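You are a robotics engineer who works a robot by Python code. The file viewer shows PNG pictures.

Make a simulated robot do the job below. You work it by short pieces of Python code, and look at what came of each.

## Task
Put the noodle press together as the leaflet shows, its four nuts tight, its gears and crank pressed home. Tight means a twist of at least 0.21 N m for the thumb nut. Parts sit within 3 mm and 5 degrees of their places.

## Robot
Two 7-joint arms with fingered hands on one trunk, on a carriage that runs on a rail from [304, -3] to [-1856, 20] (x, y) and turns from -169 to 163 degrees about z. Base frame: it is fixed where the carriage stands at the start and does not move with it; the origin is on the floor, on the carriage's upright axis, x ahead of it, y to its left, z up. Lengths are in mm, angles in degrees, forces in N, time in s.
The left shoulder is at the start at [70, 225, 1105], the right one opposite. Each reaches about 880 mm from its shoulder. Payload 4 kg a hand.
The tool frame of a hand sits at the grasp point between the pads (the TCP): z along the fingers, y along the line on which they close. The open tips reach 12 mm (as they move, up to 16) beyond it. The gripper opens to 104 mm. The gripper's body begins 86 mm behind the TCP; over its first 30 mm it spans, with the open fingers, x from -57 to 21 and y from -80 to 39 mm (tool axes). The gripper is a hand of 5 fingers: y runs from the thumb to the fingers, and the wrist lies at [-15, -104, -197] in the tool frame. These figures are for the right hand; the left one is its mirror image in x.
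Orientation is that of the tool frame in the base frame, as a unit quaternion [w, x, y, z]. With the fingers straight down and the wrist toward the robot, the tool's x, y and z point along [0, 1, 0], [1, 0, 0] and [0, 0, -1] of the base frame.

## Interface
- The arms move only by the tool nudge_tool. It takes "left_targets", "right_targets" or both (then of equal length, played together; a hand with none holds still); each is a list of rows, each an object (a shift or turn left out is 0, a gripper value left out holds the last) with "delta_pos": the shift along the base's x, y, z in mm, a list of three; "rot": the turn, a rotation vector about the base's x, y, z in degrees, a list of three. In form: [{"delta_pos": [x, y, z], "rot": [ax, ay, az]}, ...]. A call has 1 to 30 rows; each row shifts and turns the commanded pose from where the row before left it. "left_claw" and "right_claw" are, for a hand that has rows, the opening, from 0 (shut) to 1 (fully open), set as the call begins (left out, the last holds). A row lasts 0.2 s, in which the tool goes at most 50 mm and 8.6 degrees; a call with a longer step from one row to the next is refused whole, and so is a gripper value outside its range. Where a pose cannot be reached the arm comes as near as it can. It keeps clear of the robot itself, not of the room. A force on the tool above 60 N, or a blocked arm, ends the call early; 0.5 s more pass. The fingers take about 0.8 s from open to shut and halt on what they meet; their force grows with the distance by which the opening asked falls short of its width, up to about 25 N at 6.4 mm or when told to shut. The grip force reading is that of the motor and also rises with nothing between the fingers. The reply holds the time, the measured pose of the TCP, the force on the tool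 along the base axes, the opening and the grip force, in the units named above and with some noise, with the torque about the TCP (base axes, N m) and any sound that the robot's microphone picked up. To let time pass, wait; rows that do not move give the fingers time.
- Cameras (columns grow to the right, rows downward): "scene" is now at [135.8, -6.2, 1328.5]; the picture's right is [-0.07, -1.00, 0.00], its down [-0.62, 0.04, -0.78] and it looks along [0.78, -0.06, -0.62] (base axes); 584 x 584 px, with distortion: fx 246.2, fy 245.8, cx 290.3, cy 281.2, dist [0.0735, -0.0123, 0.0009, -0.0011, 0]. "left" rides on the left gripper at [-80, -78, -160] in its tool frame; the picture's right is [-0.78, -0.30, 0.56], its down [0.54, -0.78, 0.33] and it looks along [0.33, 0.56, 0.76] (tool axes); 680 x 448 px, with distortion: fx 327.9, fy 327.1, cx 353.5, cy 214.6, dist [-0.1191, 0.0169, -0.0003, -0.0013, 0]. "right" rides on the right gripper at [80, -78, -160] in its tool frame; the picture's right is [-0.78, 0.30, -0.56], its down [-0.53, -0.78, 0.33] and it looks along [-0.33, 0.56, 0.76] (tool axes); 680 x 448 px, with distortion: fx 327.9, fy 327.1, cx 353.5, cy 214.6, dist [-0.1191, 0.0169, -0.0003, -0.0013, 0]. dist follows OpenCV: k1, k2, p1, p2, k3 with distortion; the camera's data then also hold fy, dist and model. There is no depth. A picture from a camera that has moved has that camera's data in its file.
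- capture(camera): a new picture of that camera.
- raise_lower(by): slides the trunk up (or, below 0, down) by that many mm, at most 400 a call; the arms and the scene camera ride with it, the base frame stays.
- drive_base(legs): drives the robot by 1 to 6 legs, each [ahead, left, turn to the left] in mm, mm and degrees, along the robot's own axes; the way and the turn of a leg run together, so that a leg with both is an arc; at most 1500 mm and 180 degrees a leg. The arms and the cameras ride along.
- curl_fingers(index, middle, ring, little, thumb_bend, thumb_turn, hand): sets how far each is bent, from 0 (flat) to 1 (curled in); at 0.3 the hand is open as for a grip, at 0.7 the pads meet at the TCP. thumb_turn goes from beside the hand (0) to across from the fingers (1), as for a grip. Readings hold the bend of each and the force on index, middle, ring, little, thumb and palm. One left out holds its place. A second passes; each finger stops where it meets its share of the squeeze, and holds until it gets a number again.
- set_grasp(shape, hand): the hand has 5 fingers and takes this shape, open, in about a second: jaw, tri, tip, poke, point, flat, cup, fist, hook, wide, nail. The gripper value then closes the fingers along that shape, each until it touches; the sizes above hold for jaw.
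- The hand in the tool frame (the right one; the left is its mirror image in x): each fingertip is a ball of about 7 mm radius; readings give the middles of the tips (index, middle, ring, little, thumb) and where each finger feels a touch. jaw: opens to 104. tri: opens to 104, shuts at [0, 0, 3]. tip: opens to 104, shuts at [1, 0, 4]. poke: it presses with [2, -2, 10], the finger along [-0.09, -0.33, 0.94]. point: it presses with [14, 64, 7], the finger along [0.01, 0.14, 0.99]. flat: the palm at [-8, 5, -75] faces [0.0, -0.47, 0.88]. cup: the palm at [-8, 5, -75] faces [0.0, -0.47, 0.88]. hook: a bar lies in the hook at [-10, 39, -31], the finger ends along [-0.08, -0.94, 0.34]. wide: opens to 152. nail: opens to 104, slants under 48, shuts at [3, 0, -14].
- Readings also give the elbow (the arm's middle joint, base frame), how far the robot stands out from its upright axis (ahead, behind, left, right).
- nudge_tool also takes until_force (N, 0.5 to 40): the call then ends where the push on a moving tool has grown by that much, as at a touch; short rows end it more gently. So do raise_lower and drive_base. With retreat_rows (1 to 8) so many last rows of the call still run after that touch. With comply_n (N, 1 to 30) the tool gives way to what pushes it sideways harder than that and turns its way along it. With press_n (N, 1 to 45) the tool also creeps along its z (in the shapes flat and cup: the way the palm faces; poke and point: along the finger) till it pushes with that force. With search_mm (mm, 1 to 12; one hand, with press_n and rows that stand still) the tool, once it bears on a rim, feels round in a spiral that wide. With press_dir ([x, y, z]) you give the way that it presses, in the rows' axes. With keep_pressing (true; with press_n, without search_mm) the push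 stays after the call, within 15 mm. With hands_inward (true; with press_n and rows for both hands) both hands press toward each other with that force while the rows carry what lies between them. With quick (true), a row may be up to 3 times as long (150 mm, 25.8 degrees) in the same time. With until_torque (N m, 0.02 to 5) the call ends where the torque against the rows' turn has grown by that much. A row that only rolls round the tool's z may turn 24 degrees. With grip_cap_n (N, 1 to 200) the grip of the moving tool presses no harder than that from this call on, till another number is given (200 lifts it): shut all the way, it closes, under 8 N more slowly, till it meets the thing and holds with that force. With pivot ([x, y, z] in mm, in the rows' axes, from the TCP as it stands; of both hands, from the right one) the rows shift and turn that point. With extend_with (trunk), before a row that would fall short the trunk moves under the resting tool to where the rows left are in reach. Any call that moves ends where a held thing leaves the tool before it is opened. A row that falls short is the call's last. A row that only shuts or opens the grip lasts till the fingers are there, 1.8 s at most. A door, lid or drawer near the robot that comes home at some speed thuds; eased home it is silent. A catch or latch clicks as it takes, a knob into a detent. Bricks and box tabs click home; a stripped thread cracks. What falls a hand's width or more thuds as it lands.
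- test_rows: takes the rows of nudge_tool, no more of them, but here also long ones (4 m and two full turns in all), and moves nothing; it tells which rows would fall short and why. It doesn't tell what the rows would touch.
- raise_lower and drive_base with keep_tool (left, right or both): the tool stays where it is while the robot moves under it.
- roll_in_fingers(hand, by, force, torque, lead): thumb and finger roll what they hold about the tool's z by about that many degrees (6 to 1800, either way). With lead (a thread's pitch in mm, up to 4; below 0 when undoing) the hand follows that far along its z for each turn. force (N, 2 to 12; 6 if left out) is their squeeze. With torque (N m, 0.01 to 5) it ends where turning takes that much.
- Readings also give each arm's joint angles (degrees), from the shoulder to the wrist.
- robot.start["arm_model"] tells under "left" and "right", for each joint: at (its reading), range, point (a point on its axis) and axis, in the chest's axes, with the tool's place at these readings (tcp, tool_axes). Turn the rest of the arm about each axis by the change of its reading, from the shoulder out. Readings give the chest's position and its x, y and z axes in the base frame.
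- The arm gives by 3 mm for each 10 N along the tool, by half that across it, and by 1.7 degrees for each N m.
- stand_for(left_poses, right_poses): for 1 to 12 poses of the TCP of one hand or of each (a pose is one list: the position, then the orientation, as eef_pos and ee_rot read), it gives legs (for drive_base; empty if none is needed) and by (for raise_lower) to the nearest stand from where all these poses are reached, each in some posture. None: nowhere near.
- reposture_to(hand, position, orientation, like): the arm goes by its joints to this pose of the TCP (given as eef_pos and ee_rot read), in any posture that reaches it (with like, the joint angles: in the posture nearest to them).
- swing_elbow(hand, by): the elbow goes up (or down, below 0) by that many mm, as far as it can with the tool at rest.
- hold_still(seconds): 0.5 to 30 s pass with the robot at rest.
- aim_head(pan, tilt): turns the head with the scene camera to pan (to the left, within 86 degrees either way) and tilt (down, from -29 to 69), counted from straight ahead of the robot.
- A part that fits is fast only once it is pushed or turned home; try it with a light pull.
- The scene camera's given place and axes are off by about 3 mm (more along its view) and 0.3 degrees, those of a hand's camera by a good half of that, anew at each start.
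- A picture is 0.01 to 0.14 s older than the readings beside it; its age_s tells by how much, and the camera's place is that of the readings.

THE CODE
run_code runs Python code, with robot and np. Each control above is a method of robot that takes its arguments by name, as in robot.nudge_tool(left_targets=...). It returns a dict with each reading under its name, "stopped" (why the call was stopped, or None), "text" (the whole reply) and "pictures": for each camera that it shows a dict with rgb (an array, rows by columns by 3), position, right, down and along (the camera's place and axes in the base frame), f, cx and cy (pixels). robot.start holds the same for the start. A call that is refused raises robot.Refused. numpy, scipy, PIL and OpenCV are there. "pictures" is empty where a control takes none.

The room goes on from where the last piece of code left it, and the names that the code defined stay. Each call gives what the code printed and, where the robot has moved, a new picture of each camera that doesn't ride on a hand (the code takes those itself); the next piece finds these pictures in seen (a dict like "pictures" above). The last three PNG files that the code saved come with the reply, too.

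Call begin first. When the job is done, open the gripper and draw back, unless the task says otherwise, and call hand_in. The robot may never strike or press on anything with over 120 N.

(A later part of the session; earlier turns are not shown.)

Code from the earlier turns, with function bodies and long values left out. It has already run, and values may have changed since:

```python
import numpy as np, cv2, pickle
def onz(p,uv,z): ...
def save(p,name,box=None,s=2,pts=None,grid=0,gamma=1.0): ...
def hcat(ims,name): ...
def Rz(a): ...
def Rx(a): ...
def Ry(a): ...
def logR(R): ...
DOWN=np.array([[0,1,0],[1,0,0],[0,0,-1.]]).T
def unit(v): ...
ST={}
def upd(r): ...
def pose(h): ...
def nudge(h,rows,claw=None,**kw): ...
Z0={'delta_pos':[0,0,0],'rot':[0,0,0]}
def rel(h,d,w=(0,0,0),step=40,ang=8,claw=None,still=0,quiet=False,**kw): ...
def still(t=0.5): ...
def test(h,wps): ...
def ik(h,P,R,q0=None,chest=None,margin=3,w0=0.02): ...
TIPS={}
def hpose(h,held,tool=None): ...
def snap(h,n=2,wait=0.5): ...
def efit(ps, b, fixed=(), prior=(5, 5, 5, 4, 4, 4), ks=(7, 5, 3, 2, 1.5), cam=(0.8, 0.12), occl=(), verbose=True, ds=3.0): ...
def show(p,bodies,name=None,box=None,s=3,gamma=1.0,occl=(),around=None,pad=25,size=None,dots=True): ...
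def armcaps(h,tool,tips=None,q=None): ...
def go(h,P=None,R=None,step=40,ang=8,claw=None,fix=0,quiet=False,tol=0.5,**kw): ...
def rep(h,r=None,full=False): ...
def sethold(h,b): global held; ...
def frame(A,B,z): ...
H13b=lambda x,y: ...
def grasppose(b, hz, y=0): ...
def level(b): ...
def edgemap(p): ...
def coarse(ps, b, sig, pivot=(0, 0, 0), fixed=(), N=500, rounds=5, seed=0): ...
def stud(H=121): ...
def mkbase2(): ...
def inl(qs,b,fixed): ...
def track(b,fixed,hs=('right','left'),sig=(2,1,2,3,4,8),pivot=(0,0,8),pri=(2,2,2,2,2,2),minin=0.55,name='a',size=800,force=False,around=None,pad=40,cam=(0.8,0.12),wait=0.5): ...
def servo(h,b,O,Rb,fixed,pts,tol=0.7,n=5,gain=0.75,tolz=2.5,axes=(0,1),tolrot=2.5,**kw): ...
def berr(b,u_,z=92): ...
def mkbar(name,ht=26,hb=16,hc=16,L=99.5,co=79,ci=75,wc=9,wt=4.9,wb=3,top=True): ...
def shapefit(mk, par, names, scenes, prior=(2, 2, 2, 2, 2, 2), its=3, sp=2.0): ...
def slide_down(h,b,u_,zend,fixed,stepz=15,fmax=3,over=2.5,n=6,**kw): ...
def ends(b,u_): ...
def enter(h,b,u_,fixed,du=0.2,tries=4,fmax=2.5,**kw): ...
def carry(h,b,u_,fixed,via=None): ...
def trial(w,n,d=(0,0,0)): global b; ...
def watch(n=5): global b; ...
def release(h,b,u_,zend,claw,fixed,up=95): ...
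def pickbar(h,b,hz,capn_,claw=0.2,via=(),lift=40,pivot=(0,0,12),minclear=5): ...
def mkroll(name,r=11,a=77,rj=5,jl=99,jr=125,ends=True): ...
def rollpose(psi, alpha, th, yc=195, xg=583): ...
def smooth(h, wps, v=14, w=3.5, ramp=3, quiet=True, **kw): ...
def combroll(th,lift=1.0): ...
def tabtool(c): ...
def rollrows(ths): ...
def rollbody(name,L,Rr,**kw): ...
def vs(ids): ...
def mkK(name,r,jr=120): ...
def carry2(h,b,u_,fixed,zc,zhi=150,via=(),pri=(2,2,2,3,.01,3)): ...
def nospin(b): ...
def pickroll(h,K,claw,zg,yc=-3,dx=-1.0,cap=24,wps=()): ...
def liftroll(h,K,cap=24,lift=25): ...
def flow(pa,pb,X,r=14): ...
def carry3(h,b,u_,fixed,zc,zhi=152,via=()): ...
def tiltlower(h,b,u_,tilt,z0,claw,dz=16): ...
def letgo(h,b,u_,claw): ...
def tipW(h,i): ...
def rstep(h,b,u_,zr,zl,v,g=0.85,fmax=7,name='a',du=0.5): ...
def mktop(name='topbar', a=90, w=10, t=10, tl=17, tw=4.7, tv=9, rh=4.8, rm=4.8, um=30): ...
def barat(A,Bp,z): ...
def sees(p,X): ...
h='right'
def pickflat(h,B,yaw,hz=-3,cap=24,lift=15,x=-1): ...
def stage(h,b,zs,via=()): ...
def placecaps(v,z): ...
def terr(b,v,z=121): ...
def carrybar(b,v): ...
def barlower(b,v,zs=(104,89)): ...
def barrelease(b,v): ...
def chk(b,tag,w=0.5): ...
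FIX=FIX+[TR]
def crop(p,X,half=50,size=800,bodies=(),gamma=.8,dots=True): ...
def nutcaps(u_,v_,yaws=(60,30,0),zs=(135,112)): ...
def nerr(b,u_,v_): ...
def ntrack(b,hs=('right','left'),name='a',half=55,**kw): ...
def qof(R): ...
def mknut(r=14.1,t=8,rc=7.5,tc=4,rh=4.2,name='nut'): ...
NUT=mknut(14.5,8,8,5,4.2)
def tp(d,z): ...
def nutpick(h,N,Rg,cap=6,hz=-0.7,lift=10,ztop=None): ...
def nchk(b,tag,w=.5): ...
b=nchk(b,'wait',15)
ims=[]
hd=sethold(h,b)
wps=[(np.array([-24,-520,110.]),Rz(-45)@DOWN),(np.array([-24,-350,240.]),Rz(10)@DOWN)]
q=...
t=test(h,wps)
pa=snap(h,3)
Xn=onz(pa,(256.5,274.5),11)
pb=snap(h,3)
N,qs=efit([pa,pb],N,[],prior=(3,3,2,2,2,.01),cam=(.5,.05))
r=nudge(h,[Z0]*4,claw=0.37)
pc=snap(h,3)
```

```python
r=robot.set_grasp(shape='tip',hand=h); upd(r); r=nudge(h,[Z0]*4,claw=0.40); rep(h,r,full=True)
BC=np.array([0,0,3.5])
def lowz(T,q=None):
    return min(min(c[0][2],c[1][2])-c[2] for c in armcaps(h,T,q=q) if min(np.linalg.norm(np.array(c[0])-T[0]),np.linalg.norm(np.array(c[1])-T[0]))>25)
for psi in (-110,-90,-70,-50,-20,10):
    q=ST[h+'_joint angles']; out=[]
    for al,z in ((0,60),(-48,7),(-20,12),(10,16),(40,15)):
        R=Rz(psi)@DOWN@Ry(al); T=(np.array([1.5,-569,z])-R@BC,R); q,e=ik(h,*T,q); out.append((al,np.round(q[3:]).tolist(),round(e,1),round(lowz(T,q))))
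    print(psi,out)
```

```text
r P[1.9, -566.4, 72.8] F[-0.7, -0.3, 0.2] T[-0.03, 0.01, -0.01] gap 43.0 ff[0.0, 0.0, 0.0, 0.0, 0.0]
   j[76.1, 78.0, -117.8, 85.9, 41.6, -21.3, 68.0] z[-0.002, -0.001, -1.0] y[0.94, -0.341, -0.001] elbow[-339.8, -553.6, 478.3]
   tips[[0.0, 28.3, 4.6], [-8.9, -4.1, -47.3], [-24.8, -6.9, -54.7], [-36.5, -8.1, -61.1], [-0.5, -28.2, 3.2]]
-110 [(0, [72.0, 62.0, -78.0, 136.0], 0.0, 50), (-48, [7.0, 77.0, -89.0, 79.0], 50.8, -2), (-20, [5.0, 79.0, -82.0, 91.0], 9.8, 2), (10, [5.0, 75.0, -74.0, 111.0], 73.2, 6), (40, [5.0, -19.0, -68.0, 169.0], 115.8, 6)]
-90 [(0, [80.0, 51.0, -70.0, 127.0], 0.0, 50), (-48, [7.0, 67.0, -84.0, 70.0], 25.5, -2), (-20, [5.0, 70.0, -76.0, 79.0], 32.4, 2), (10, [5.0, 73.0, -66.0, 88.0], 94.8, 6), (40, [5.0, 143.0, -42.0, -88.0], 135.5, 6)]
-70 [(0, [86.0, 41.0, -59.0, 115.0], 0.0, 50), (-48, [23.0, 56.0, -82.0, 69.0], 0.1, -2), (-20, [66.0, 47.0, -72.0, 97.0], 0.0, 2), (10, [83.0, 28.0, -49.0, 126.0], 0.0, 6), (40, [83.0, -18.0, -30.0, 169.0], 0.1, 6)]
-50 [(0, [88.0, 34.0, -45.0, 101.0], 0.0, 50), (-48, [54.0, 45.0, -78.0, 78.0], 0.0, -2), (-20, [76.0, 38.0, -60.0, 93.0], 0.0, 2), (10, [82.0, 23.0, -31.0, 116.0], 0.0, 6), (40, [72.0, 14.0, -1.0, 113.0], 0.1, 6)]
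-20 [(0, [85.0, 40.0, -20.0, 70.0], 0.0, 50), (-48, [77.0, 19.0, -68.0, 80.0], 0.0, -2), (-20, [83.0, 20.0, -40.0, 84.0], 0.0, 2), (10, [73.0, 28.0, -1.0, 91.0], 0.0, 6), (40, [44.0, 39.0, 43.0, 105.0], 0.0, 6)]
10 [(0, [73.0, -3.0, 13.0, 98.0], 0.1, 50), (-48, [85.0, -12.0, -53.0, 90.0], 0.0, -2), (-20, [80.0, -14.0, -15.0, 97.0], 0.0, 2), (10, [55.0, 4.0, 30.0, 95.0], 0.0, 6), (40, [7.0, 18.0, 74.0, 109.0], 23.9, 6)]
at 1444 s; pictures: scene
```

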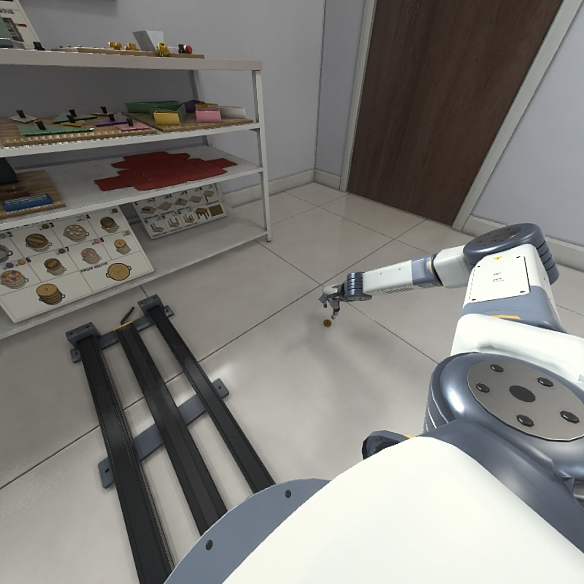

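```python
for al,z in ((-48,7),(-44,7),(40,15),(45,15)):
    R=Rz(-15)@DOWN@Ry(al); T=(np.array([1.5,-569,z])-R@BC,R); q,e=ik(h,*T,ST[h+'_joint angles'])
    cs=armcaps(h,T,q=q); L=sorted([(round(min(c[0][2],c[1][2])-c[2]),np.round(R.T@(np.array(c[0] if c[0][2]<c[1][2] else c[1])-T[0])).tolist(),c[2]) for c in cs])[:7]
    print(al,np.round(q),round(e,1),L)
for yw in (-105,75):
    for x in (0,-60):
        q,e=ik(h,np.array([x,-569,18.]),Rz(yw)@DOWN,[66,68,-116,75,36,-39,111]); print(yw,x,np.round(q),round(e,1))
```

```text
-48 [  67.   53. -125.   79.   14.  -66.   79.] 0.0 [(-2, [-0.0, 28.0, 5.0], 8.5), (-1, [-0.0, -28.0, 3.0], 9), (4, [0.0, 39.0, -6.0], 10), (9, [-0.0, -38.0, -15.0], 11), (20, [-0.0, 44.0, -33.0], 11), (26, [0.0, -40.0, -50.0], 17), (27, [-9.0, 22.0, -33.0], 11)]
-44 [  67.   55. -124.   80.   14.  -62.   80.] 0.0 [(-2, [-0.0, 28.0, 5.0], 8.5), (-1, [-1.0, -28.0, 3.0], 9), (4, [-0.0, 39.0, -6.0], 10), (10, [-1.0, -38.0, -15.0], 11), (22, [-0.0, 44.0, -33.0], 11), (28, [-9.0, 22.0, -33.0], 11), (28, [0.0, -40.0, -50.0], 17)]
40 [  54.   60. -124.   37.   39.   51.  107.] 0.1 [(6, [-0.0, -28.0, 3.0], 9), (6, [-0.0, 28.0, 5.0], 8.5), (8, [-36.0, 22.0, -33.0], 11), (9, [-37.0, -2.0, -33.0], 10), (11, [-37.0, -2.0, -33.0], 8.5), (13, [0.0, 39.0, -6.0], 10), (16, [-25.0, 22.0, -33.0], 11)]
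45 [  47.   55. -121.   25.   41.   60.  112.] 0.1 [(4, [-36.0, 22.0, -33.0], 11), (5, [-36.0, -2.0, -33.0], 10), (6, [-36.0, -2.0, -33.0], 8.5), (6, [-0.0, -28.0, 3.0], 9), (6, [-0.0, 28.0, 5.0], 8.5), (12, [-25.0, 22.0, -33.0], 11), (12, [0.0, 39.0, -6.0], 10)]
-105 0 [  67.   55. -109.   67.   58.  -72.  134.] 0.0
-105 -60 [  67.   63. -112.   81.   53.  -72.  141.] 0.0
75 0 [  58.   43. -137.    7.   10.   81.   48.] 6.9
75 -60 [  67.   58. -131.   37.   -4.   68.   46.] 0.1
at 1444 s; pictures: none, as the robot has not moved
```

```python
psi=-15; Cn=np.array([1.5,-568.9,0])
def TB(c,al,psi_=None): R=Rz(psi if psi_ is None else psi_)@DOWN@Ry(al); return (np.array(c,float)-R@BC,R)
go(h,*TB(Cn+[0,0,50],-50),step=10,ang=5,fix=1); go(h,*TB(Cn+[0,0,14],-50),step=5,fix=1,until_force=4)
r=rel(h,[0,0,-10],step=1,until_force=3.5); rep(h,full=True); p=snap(h,3)
N2,qs=efit([pa,pb,p],N,[],prior=(3,3,2,1,1,.01),cam=(.8,.08)); P,R=pose(h); print(N2.O, 'pinch mid',P+R@BC,'off',Rz(psi).T@(N2.O-(P+R@BC)))
crop(qs[2],N.O+[0,0,6],80,900,[N2]).save('a.png')
```

```text
r P[3.7, -566.6, 51.2] F[-0.4, 0.7, -0.4] T[-0.02, -0.02, 0.04] gap 43.0 ff[0.0, 0.1, 0.1, 0.0, 0.1]
r P[2.4, -565.4, 17.4] F[-0.2, -0.4, 0.0] T[-0.02, -0.01, 0.02] gap 43.0 ff[0.0, 0.0, 0.0, 0.0, 0.0]
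r P[1.3, -566.6, 9.7] F[-0.4, -0.4, 2.6] T[-0.02, -0.07, -0.01] gap 42.5 ff[1.6, 0.0, 0.0, 0.0, 0.4]
   STOP=stopped in row 9 (right hand) by asked force :: 
r P[1.3, -566.6, 9.7] F[-0.4, -0.4, 2.6] T[-0.02, -0.07, -0.01] gap 42.5 ff[1.6, 0.0, 0.0, 0.0, 0.4]
   j[63.8, 53.1, -120.3, 78.6, 12.3, -68.1, 76.4] z[-0.202, -0.735, -0.647] y[0.964, -0.267, 0.001] elbow[-230.7, -491.5, 404.7]
   tips[[0.0, 28.3, 4.6], [-8.9, -4.1, -47.3], [-24.8, -6.9, -54.7], [-36.5, -8.1, -61.1], [-1.0, -28.5, 2.9]]
efit d [-0.31 -0.61 -2.82 -0.47  0.25  0.  ] sd [0.53 0.73 0.79 0.75 0.69 0.01] inl 212/292 fixed 0/0 cam [[0.4, -0.1, -0.1, 0.0, 0.0, -0.0], [0.1, -0.1, -0.1, 0.0, 0.0, -0.0], [-0.9, -0.4, 0.1, 0.0, -0.0, 0.0]]
[   1.22 -568.31   -0.7 ] pinch mid [   0.89 -568.67    7.74] off [ 0.22  0.44 -8.44]
at 1452 s; pictures: scene, a.png
```

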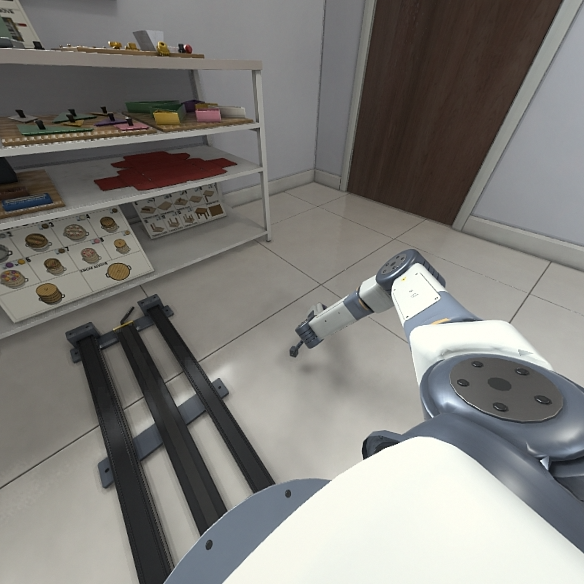

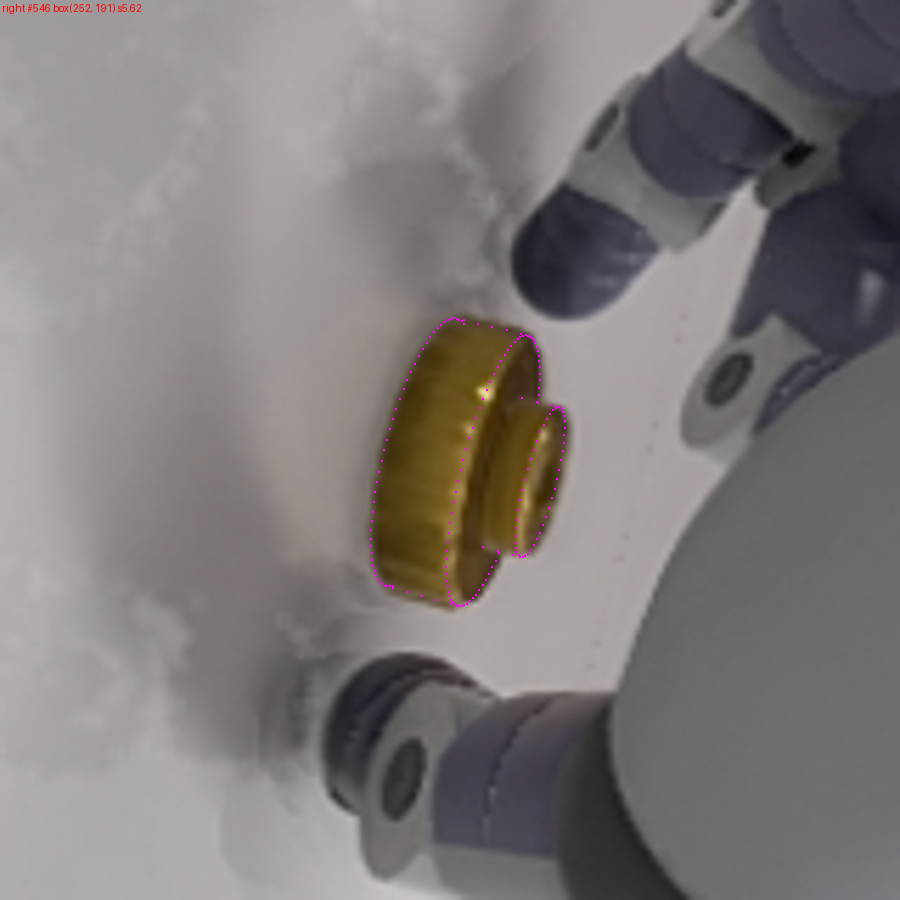

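```python
r=nudge(h,[Z0]*12,claw=0,grip_cap_n=6); rep(h,r,full=True); print(ST[h+'_touch']); p1=snap(h,2)
r=rel(h,[0,0,6],step=1.5,still=2); print(ST[h+'_touch']); p2=snap(h,2)
hcat([show(q,[],box=(280,205,410,335),s=6,gamma=.7) for q in (p1,p2)],'a')
```

```text
r P[0.6, -565.7, 10.0] F[0.3, 0.6, 2.2] T[-0.03, -0.07, 0.0] gap 22.3 ff[6.1, 0.0, 0.0, 0.0, 4.6]
   j[63.8, 53.1, -120.3, 78.6, 12.3, -68.2, 76.4] z[-0.202, -0.735, -0.647] y[0.964, -0.267, 0.001] elbow[-230.7, -491.5, 404.7]
   tips[[-0.2, 17.4, 4.5], [-9.0, -2.6, -57.3], [-25.0, -5.1, -63.9], [-37.0, -6.0, -69.8], [-0.7, -19.5, 2.6]]
[[0.9, 14.7, 7.4], None, None, None, [0.4, -16.2, 3.6]]
r P[1.6, -565.5, 16.5] F[-0.3, 0.3, 0.4] T[-0.01, 0.0, 0.02] gap 22.5 ff[3.1, 0.1, 0.0, 0.0, 3.2]
[[-0.3, 12.6, 3.3], None, None, None, [0.4, -14.5, 3.6]]
at 1458 s; pictures: scene, a.png
```

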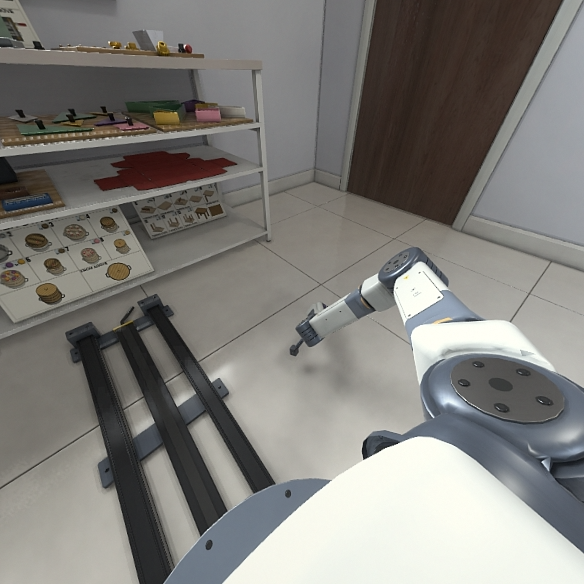

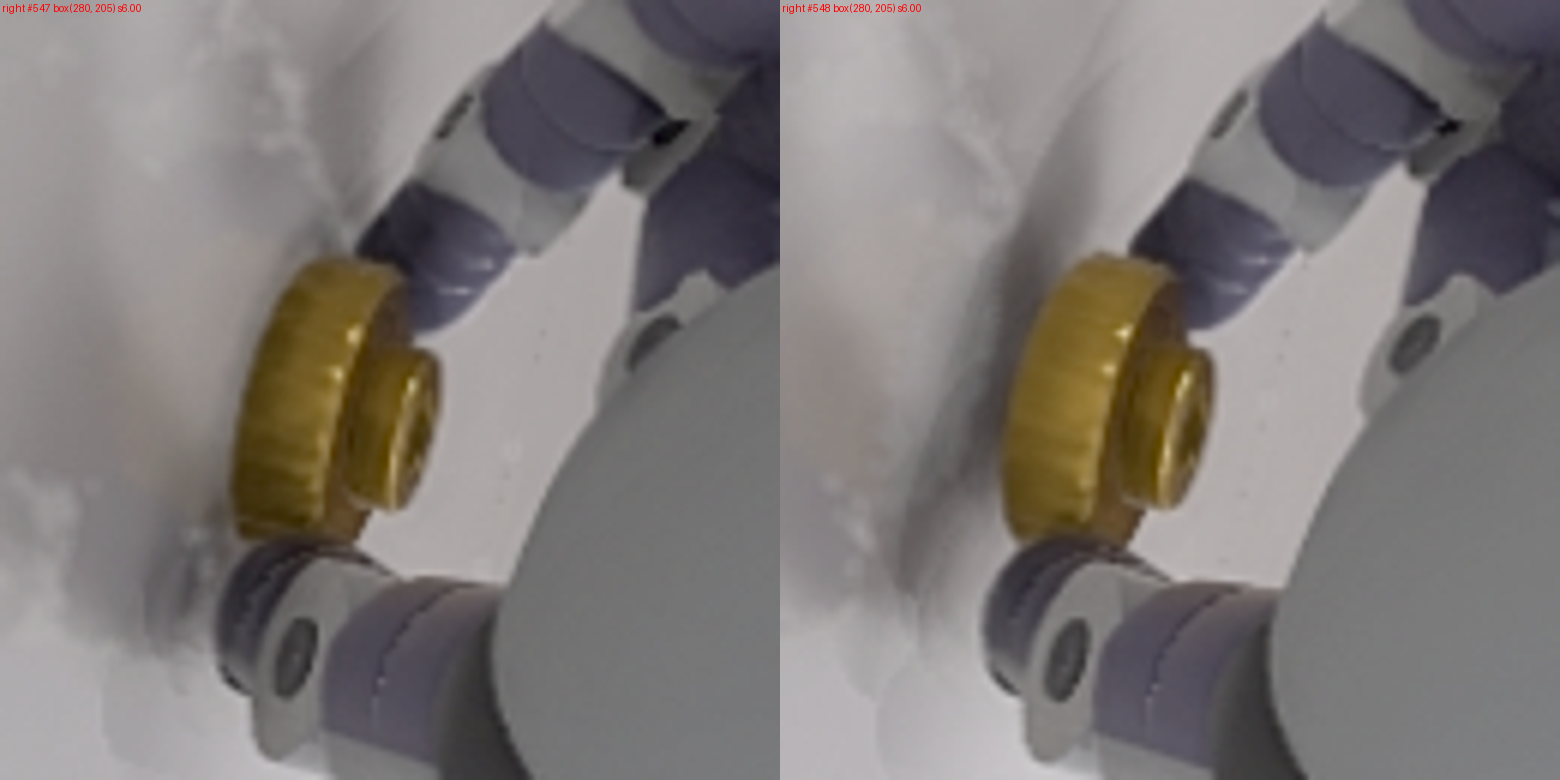

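```python
P,R=pose(h); c=P+R@BC; c[2]=19.5
rows=[];P0,R0=P,R
for al in np.linspace(-50,39,23)[1:]:
    Pn,Rn=TB(c-[0,0,max(0,(-40-al))*.4],al); rows.append({'delta_pos':(Pn-P0).tolist(),'rot':logR(Rn@R0.T).tolist()}); P0,R0=Pn,Rn
r=nudge(h,rows,until_force=6); rep(h,r,full=True); print(ST[h+'_touch']); p1=snap(h,2)
show(p1,[],'a',box=(240,180,440,380),s=4,gamma=.7)
```

```text
r P[-2.4, -569.9, 22.8] F[0.1, -0.5, -0.6] T[-0.02, 0.0, -0.02] gap 23.2 ff[2.8, 0.0, 0.1, 0.0, 2.7]
   j[55.6, 62.6, -122.8, 41.8, 36.6, 47.4, 105.5] z[0.166, 0.61, -0.775] y[0.966, -0.259, 0.003] elbow[-290.9, -521.5, 404.7]
   tips[[-0.2, 17.4, 4.5], [-7.8, -4.6, -53.5], [-25.4, -6.3, -61.1], [-36.3, -6.5, -67.4], [-0.1, -20.3, 3.9]]
[[-0.2, 13.2, 3.5], None, None, None, [-0.2, -14.2, 3.2]]
at 1463 s; pictures: scene, a.png
```

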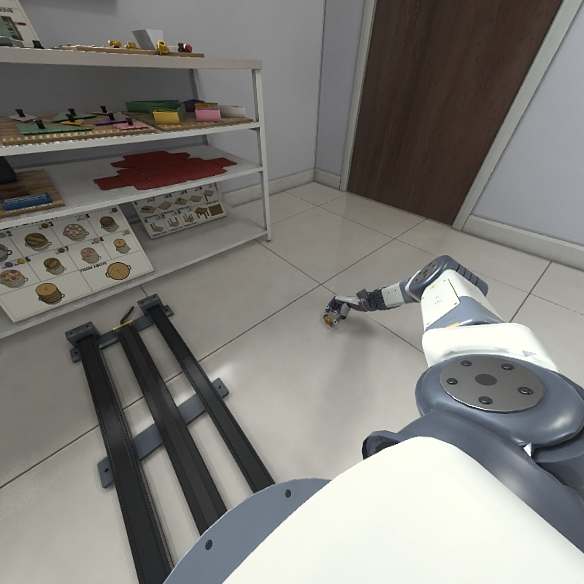

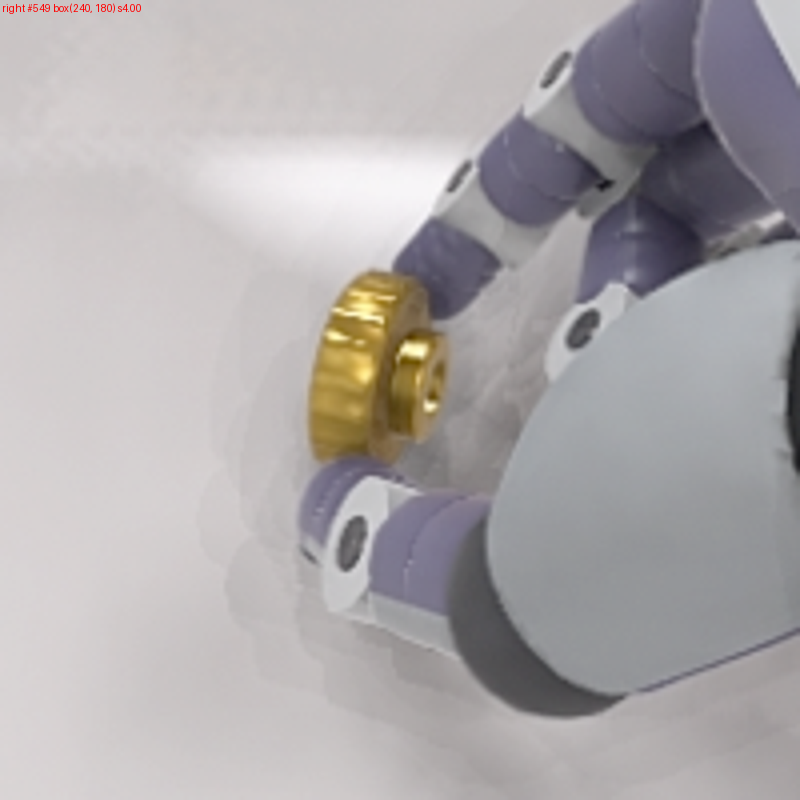

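```python
r=rel(h,[0,0,-7.5],step=1,until_force=2.5); P,R=pose(h); c=P+R@BC; print(c)
r=nudge(h,[Z0]*4,claw=0.42); still(.5); p1=snap(h,2)
rel(h,[0,0,35],step=6,quiet=True)
go(h,*TB([c[0],c[1],65],0,-50),step=10,ang=5); pa=snap(h,3)
go(h,*TB([c[0],c[1],65],0,-100),step=10,ang=6); pb=snap(h,3); rep(h,full=True)
hcat([crop(q,[c[0],c[1],14],50,600) for q in (p1,pa,pb)],'a')
```

```text
r P[-0.5, -569.0, 15.5] F[0.5, -0.4, -0.1] T[0.01, -0.01, 0.04] gap 23.3 ff[2.9, 0.0, 0.0, 0.1, 2.8]
[   0.08 -566.87   12.78]
r P[0.7, -565.2, 68.9] F[-0.2, -0.4, -0.3] T[-0.03, 0.04, -0.01] gap 42.1 ff[0.1, 0.0, 0.1, 0.0, 0.1]
r P[-1.7, -568.9, 69.9] F[0.2, -0.2, -0.7] T[0.0, 0.01, -0.02] gap 42.1 ff[0.0, 0.1, 0.1, 0.1, 0.1]
r P[-1.7, -568.8, 69.8] F[0.5, -0.3, -0.1] T[-0.03, -0.01, 0.0] gap 42.1 ff[0.0, 0.0, 0.0, 0.0, 0.0]
   j[77.0, 60.7, -115.3, 77.8, 57.4, -73.9, 132.0] z[0.005, 0.006, -1.0] y[-0.177, -0.984, -0.006] elbow[-250.3, -514.3, 458.8]
   tips[[0.3, 29.1, 4.6], [-7.9, -4.4, -47.0], [-24.9, -7.2, -54.8], [-35.8, -7.9, -62.0], [-0.1, -29.9, 2.5]]
at 1475 s; pictures: scene, a.png
```

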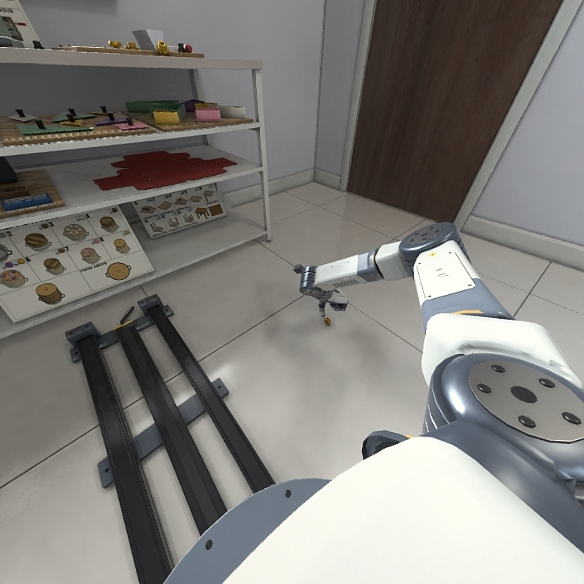

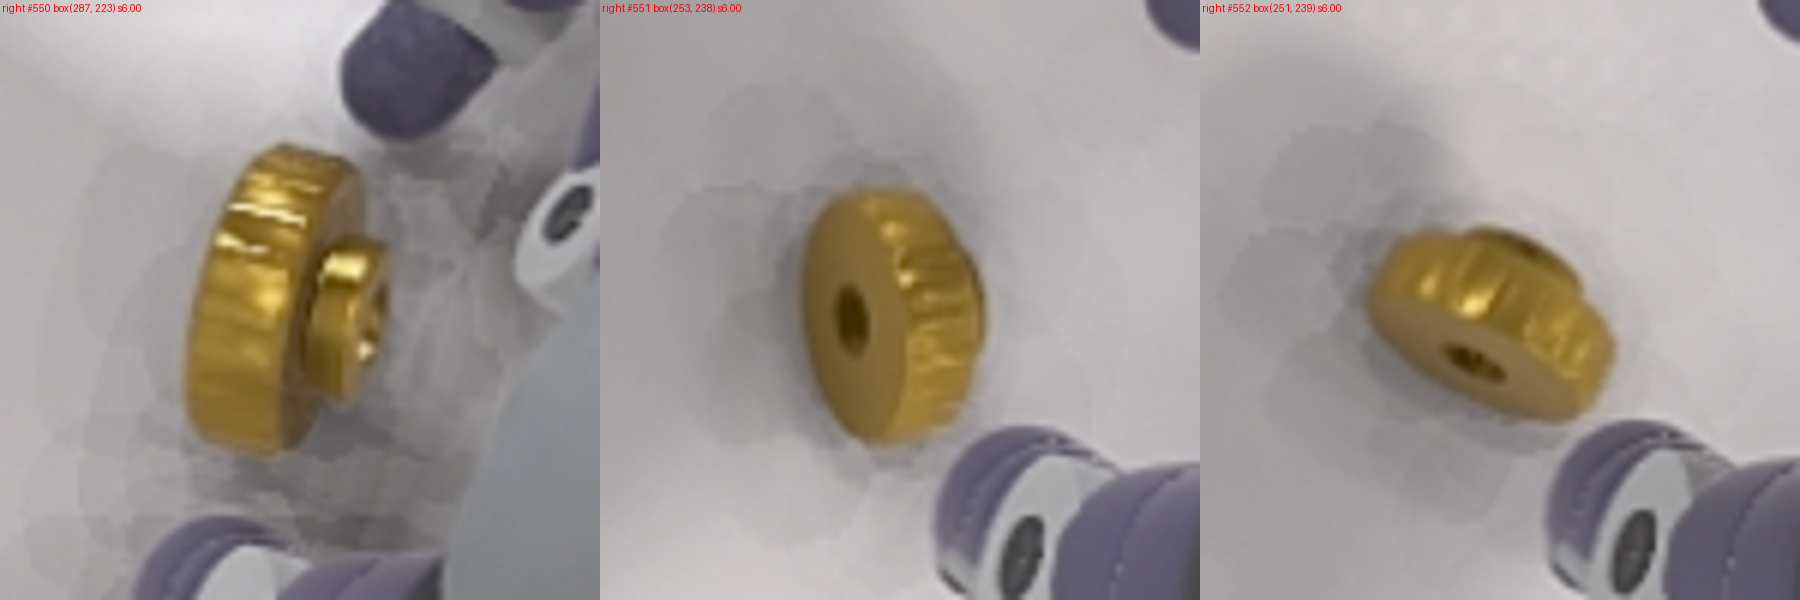

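```python
R0_=Rz(75)@Ry(90); B=NUT.at(np.array([c[0],c[1],13.5])+R0_[:,2]*7,R0_)
B=coarse([pa,pb],B,(2,2,1,4,4,4)); B,qs=efit([p1,pa,pb],B,[],prior=(2,2,2,4,4,4),cam=(.6,.06)); print(B.O,B.R[:,2],inl(qs,B,[]))
nz=unit(B.R[:,2]*[1,1,0]); yw=np.degrees(np.arctan2(-nz[1],-nz[0])); Cm=B.W([0,0,-6.5]); Cm[2]=14.7; print(yw,Cm)
r=nudge(h,[Z0]*2,claw=0.28)
go(h,*TB(Cm+[0,0,22],0,yw),step=8,fix=1); go(h,*TB(Cm,0,yw),step=3,fix=2,until_force=3,tol=.6); p2=snap(h,2)
r=nudge(h,[Z0]*10,claw=0,grip_cap_n=9); rep(h,r,full=True); print(ST[h+'_touch']); p3=snap(h,2)
r=rel(h,[0,0,6],step=1.5,still=2); print(ST[h+'_touch']); p4=snap(h,2)
hcat([crop(qs[2],B.O,40,480,[B])]+[show(q,[],box=(280,205,410,335),s=3.7,gamma=.7) for q in (p2,p3,p4)],'a')
```

```text
coarse [ 0.4 -0.1  0.7  0.6 -3.9 -2.4]
efit d [ 0.37  0.05 -0.65 -1.05  4.7  -0.01] sd [0.78 0.42 0.44 0.79 0.66 4.  ] inl 226/295 fixed 0/0 cam [[-0.2, 0.2, -0.1, -0.0, -0.0, 0.0], [-0.3, -0.2, -0.0, 0.0, -0.0, 0.0], [0.2, -0.3, 0.1, 0.0, 0.0, -0.0]]
[   1.94 -560.09   12.67] [ 0.25  0.97 -0.02] 0.8203389830508474
-104.63232014562897 [   0.3  -566.38   14.7 ]
r P[-0.8, -565.5, 39.8] F[-0.6, -0.4, -0.2] T[0.01, -0.01, 0.02] gap 29.2 ff[0.0, 0.0, 0.0, 0.1, 0.0]
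r P[0.8, -566.0, 17.6] F[0.9, 0.6, 0.3] T[-0.03, 0.02, 0.04] gap 29.2 ff[0.0, 0.0, 0.0, 0.0, 0.0]
r P[1.2, -565.6, 17.9] F[-0.6, -0.3, 0.7] T[0.0, 0.0, 0.01] gap 6.0 ff[4.4, 0.1, 0.0, 0.0, 3.6]
   j[70.8, 53.8, -115.7, 67.7, 60.6, -70.3, 135.5] z[-0.003, 0.004, -1.0] y[-0.248, -0.969, -0.003] elbow[-223.3, -489.6, 428.4]
   tips[[0.6, 9.2, 4.8], [-7.5, -4.0, -54.9], [-24.9, -5.4, -62.3], [-36.1, -6.2, -68.7], [-0.1, -13.0, 2.5]]
[[1.8, 5.9, 3.0], None, None, None, [1.9, -7.9, 3.8]]
r P[0.9, -565.5, 23.0] F[-0.6, 0.5, -1.2] T[0.03, 0.01, 0.03] gap 6.0 ff[4.2, 0.0, 0.1, 0.0, 3.5]
[[1.8, 6.2, 2.7], None, None, None, [3.0, -8.5, 2.2]]
at 1487 s; pictures: scene, a.png
```

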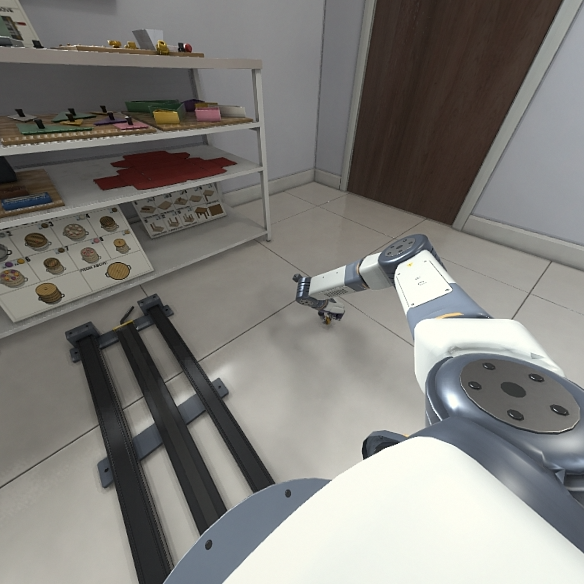

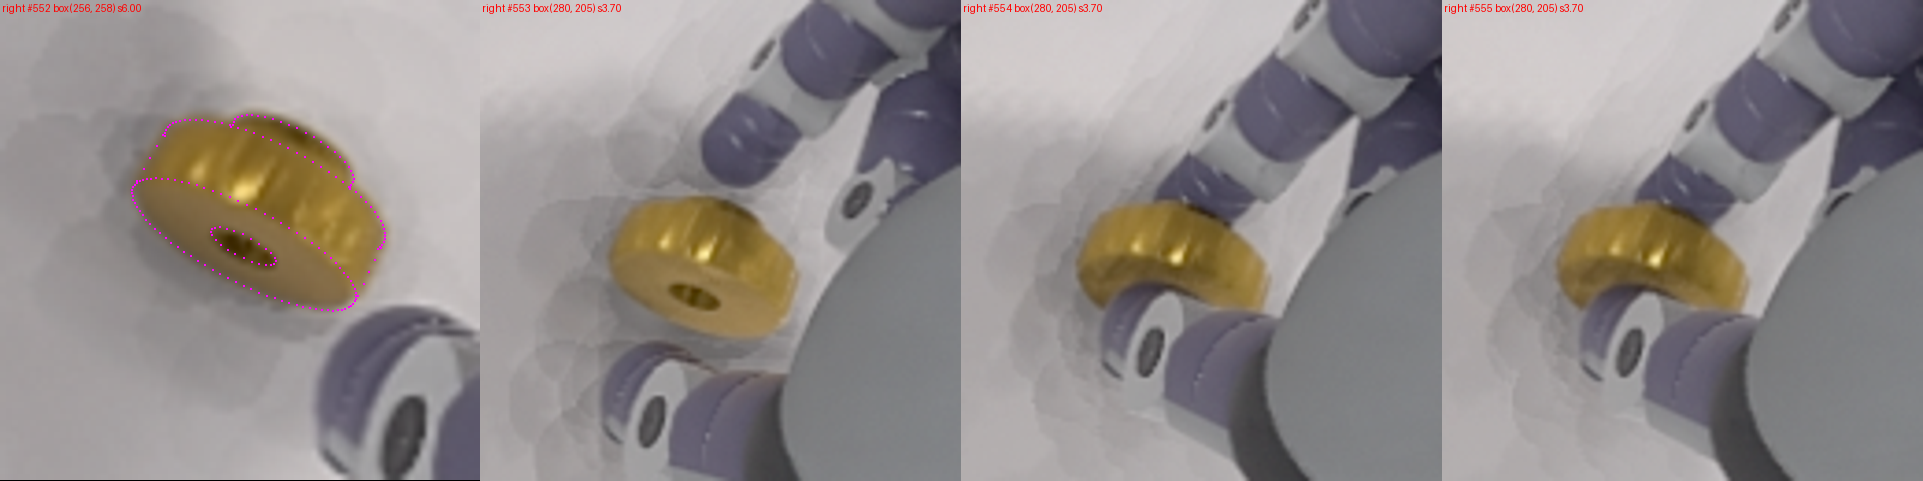

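```python
ims=[]
def pchk(tag,w=.3):
    still(w); p=snap(h,2); ims.append(show(p,[],box=(280,205,410,335),s=3.5,gamma=.7)); ft=ST[h+'_fingertips']
    print(tag,'gap',ST[h+'_finger_gap'],'tips',ft[0],ft[4],'ff',[ST[h+'_finger forces'][i] for i in (0,4)],'touch',[ST[h+'_touch'][i] for i in (0,4)])
    return ST[h+'_finger forces'][0]>1 and ST[h+'_finger_gap']>3
P,R=pose(h); pchk('start')
for i in range(3):
    r=smooth(h,[(P+[-20,25,25],Rz(10)@R),(P+[-10,0,0],Rz(20)@R),(P+[0,20,25],Rz(35)@R),(P+[0,0,2],Rz(15)@R)],v=20,w=4); assert not r['stopped']
    assert pchk('cycle %d'%i,3)
hcat(ims,'a')
```

```text
Traceback (most recent call last):
  File "code275", line 6, in <module>
    P,R=pose(h); pchk('start')
                 ~~~~^^^^^^^^^
  File "code275", line 3, in pchk
    still(w); p=snap(h,2); ims.append(show(p,[],box=(280,205,410,335),s=3.5,gamma=.7)); ft=ST[h+'_fingertips']
    ~~~~~^^^
Refused: 0.3 is not a number from 0.5 to 30
at 1487 s; pictures: none, as the robot has not moved
```

```python
P,R=pose(h); pchk('start',.5)
for i in range(3):
    r=smooth(h,[(P+[-20,25,25],Rz(10)@R),(P+[-10,0,0],Rz(20)@R),(P+[0,20,25],Rz(35)@R),(P+[0,0,2],Rz(15)@R)],v=20,w=4); assert not r['stopped']
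    assert pchk('cycle %d'%i,3)
hcat(ims,'a')
```

```text
start gap 6.1 tips [0.9, 8.7, 3.5] [1.5, -12.4, 3.9] ff [4.2, 3.5] touch [[2.1, 6.4, 3.0], [2.8, -8.2, 1.7]]
cycle 0 gap 8.0 tips [2.7, 7.9, 3.2] [1.4, -12.8, 3.0] ff [4.3, 3.5] touch [[2.5, 5.8, 3.1], [3.3, -8.1, 2.3]]
cycle 1 gap 8.6 tips [0.4, 9.6, 4.4] [1.4, -12.8, 3.0] ff [4.9, 4.1] touch [[1.2, 6.1, 2.9], [2.3, -8.3, 1.8]]
cycle 2 gap 7.9 tips [1.0, 9.9, 4.7] [0.0, -11.6, 3.5] ff [4.6, 3.9] touch [[2.2, 7.0, 2.1], [2.5, -7.4, 1.8]]
at 1520 s; pictures: scene, a.png
```

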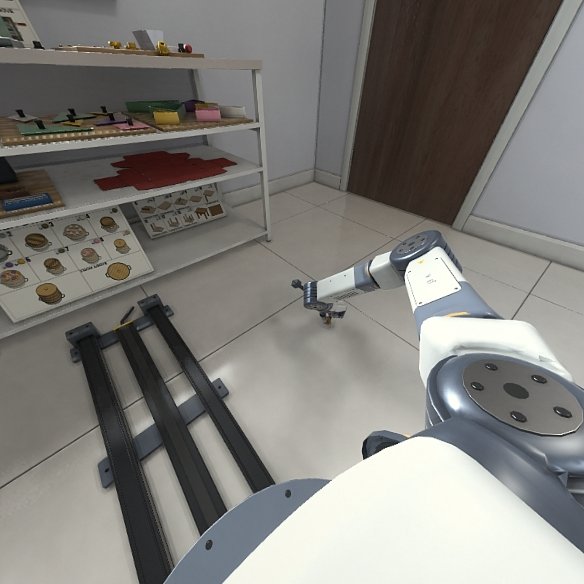

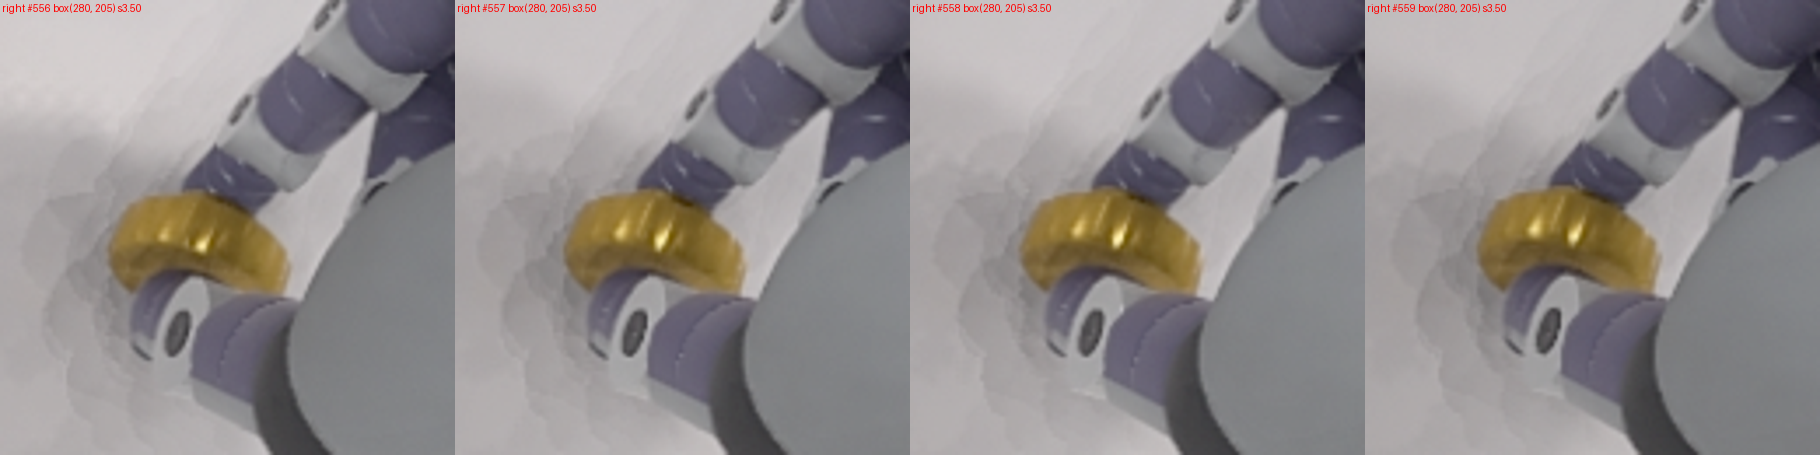

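```python
ims=[]
wps=[(np.array([-20,-520,70.]),Rz(-50)@DOWN),(np.array([-24,-420,130.]),Rz(-10)@DOWN),(np.array([-10,-380,230.]),Rz(15)@DOWN)]
t=test(h,wps); assert 'every row' in t,t
r=smooth(h,wps,v=16,w=3.5); assert not r['stopped']; assert pchk('carry pose',.5)
for by in (200,200,195):
    rr=robot.raise_lower(by=by); upd(rr); assert not rr['stopped'],rr['stopped']
    assert pchk('raised',.5)
hcat(ims,'a'); rep(h,full=True); rep('left'); print(ST['chest position'],ST['robot x, y, heading'])
```

```text
carry pose gap 7.2 tips [1.0, 9.9, 4.7] [1.0, -12.2, 3.1] ff [4.3, 3.8] touch [[1.8, 7.0, 3.3], [2.0, -6.3, 1.4]]
raised gap 7.2 tips [1.0, 9.9, 4.7] [1.0, -12.2, 3.1] ff [4.3, 3.8] touch [[2.6, 7.4, 2.3], [1.6, -7.1, 1.8]]
raised gap 7.2 tips [1.0, 9.9, 4.7] [1.0, -12.2, 3.1] ff [4.3, 3.7] touch [[1.6, 7.3, 3.3], [2.3, -6.8, 2.5]]
raised gap 7.2 tips [1.0, 9.9, 4.7] [1.0, -12.2, 3.1] ff [4.3, 3.7] touch [[1.9, 7.8, 2.1], [2.1, -6.9, 1.7]]
r P[-8.3, -378.2, 823.2] F[0.9, -0.6, -0.9] T[0.0, 0.02, 0.04] gap 7.2 ff[4.3, 0.0, 0.0, 0.1, 3.7]
   j[99.9, 85.8, -116.0, 117.8, 68.5, -40.1, 23.7] z[0.004, 0.002, -1.0] y[0.966, 0.258, 0.004] elbow[-382.9, -560.3, 1105.2]
   tips[[1.0, 9.9, 4.7], [-7.5, -4.0, -54.9], [-24.9, -5.4, -62.3], [-36.1, -6.2, -68.7], [1.0, -12.2, 3.1]]
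l P[-63.0, 347.0, 930.9] F[-0.3, -0.7, 0.1] T[-0.01, 0.02, -0.04] gap 36.5 ff[0.1, 0.0, 0.0, 0.0, 0.1]
[-475.2, 5.2, 1104.1] [-474.3, 5.5, -2.3]
at 1542 s; pictures: scene, a.png
```

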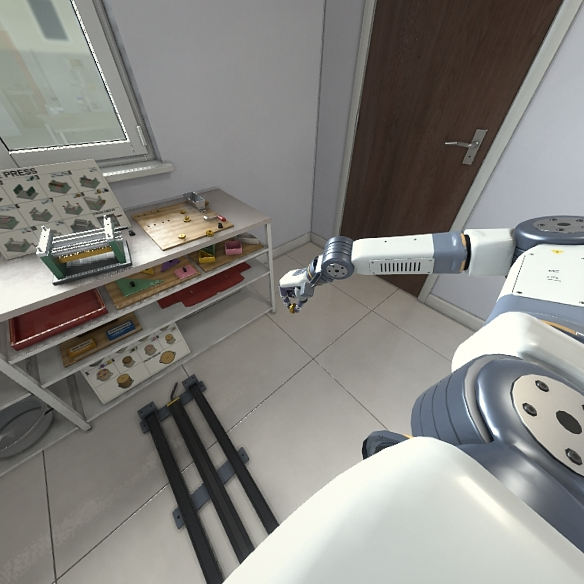

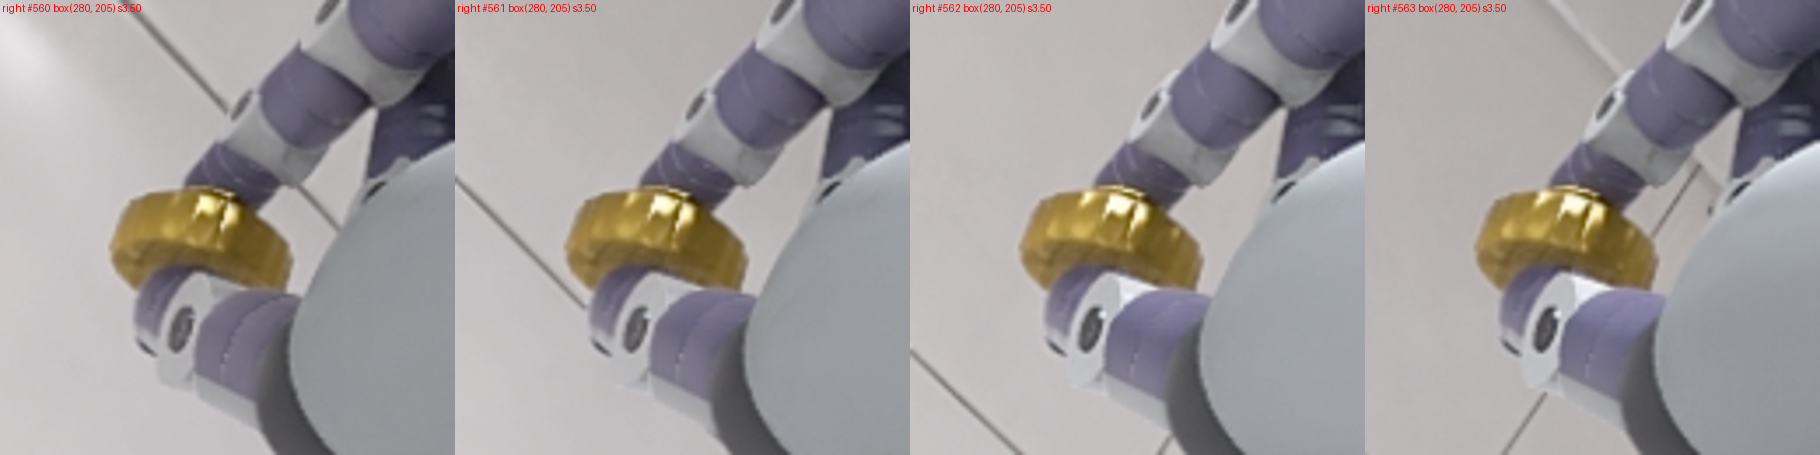

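```python
ims=[]
rr=robot.drive_base(legs=[[400,0,1]]); upd(rr); print(rr['stopped'],ST['robot x, y, heading']); assert pchk('driven',.5)
x,y,hd_=ST['robot x, y, heading']
rr=robot.drive_base(legs=[[270-x,0,-hd_]]); upd(rr); print(rr['stopped'],ST['robot x, y, heading']); assert pchk('driven',.5)
rr=robot.aim_head(pan=0,tilt=42); upd(rr); rep(h,full=True); rep('left',full=True)
p=snap(h,2); show(p,FIX,'a',box=(0,0,680,448),s=2)
```

```text
None [-67.7, 3.1, -1.6]
driven gap 7.8 tips [0.6, 9.2, 3.7] [1.3, -12.5, 2.6] ff [4.8, 4.2] touch [[2.0, 5.9, 3.0], [1.6, -6.6, 2.2]]
None [270.9, -3.7, 0.1]
driven gap 6.0 tips [1.4, 8.8, 5.6] [1.3, -12.5, 2.6] ff [4.0, 3.7] touch [[1.6, 6.3, 3.1], [1.5, -7.5, 1.8]]
r P[752.5, -370.2, 823.7] F[0.0, 0.6, -0.1] T[0.0, 0.01, -0.01] gap 6.0 ff[4.1, 0.0, 0.0, 0.0, 3.9]
   j[99.9, 85.9, -116.0, 117.8, 68.5, -40.1, 23.7] z[0.001, 0.004, -1.0] y[0.954, 0.299, 0.002] elbow[384.2, -564.8, 1104.9]
   tips[[1.4, 8.8, 5.6], [-7.5, -4.0, -54.9], [-24.9, -5.4, -62.3], [-36.1, -6.2, -68.7], [1.3, -12.5, 2.6]]
l P[670.6, 354.3, 931.1] F[0.0, -0.4, 0.3] T[0.01, -0.02, -0.03] gap 36.5 ff[0.0, 0.0, 0.0, 0.0, 0.0]
   j[67.2, 95.3, -64.3, 118.7, 116.9, -62.5, -41.9] z[0.002, 0.001, -1.0] y[0.5, -0.866, 0.001] elbow[332.2, 560.8, 1115.9]
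   tips[[-9.4, 24.8, 4.0], [8.8, 25.1, 4.8], [25.4, -7.5, -55.0], [36.9, -7.5, -61.7], [0.0, -26.1, 3.0]]
at 1550 s; pictures: scene, a.png
```

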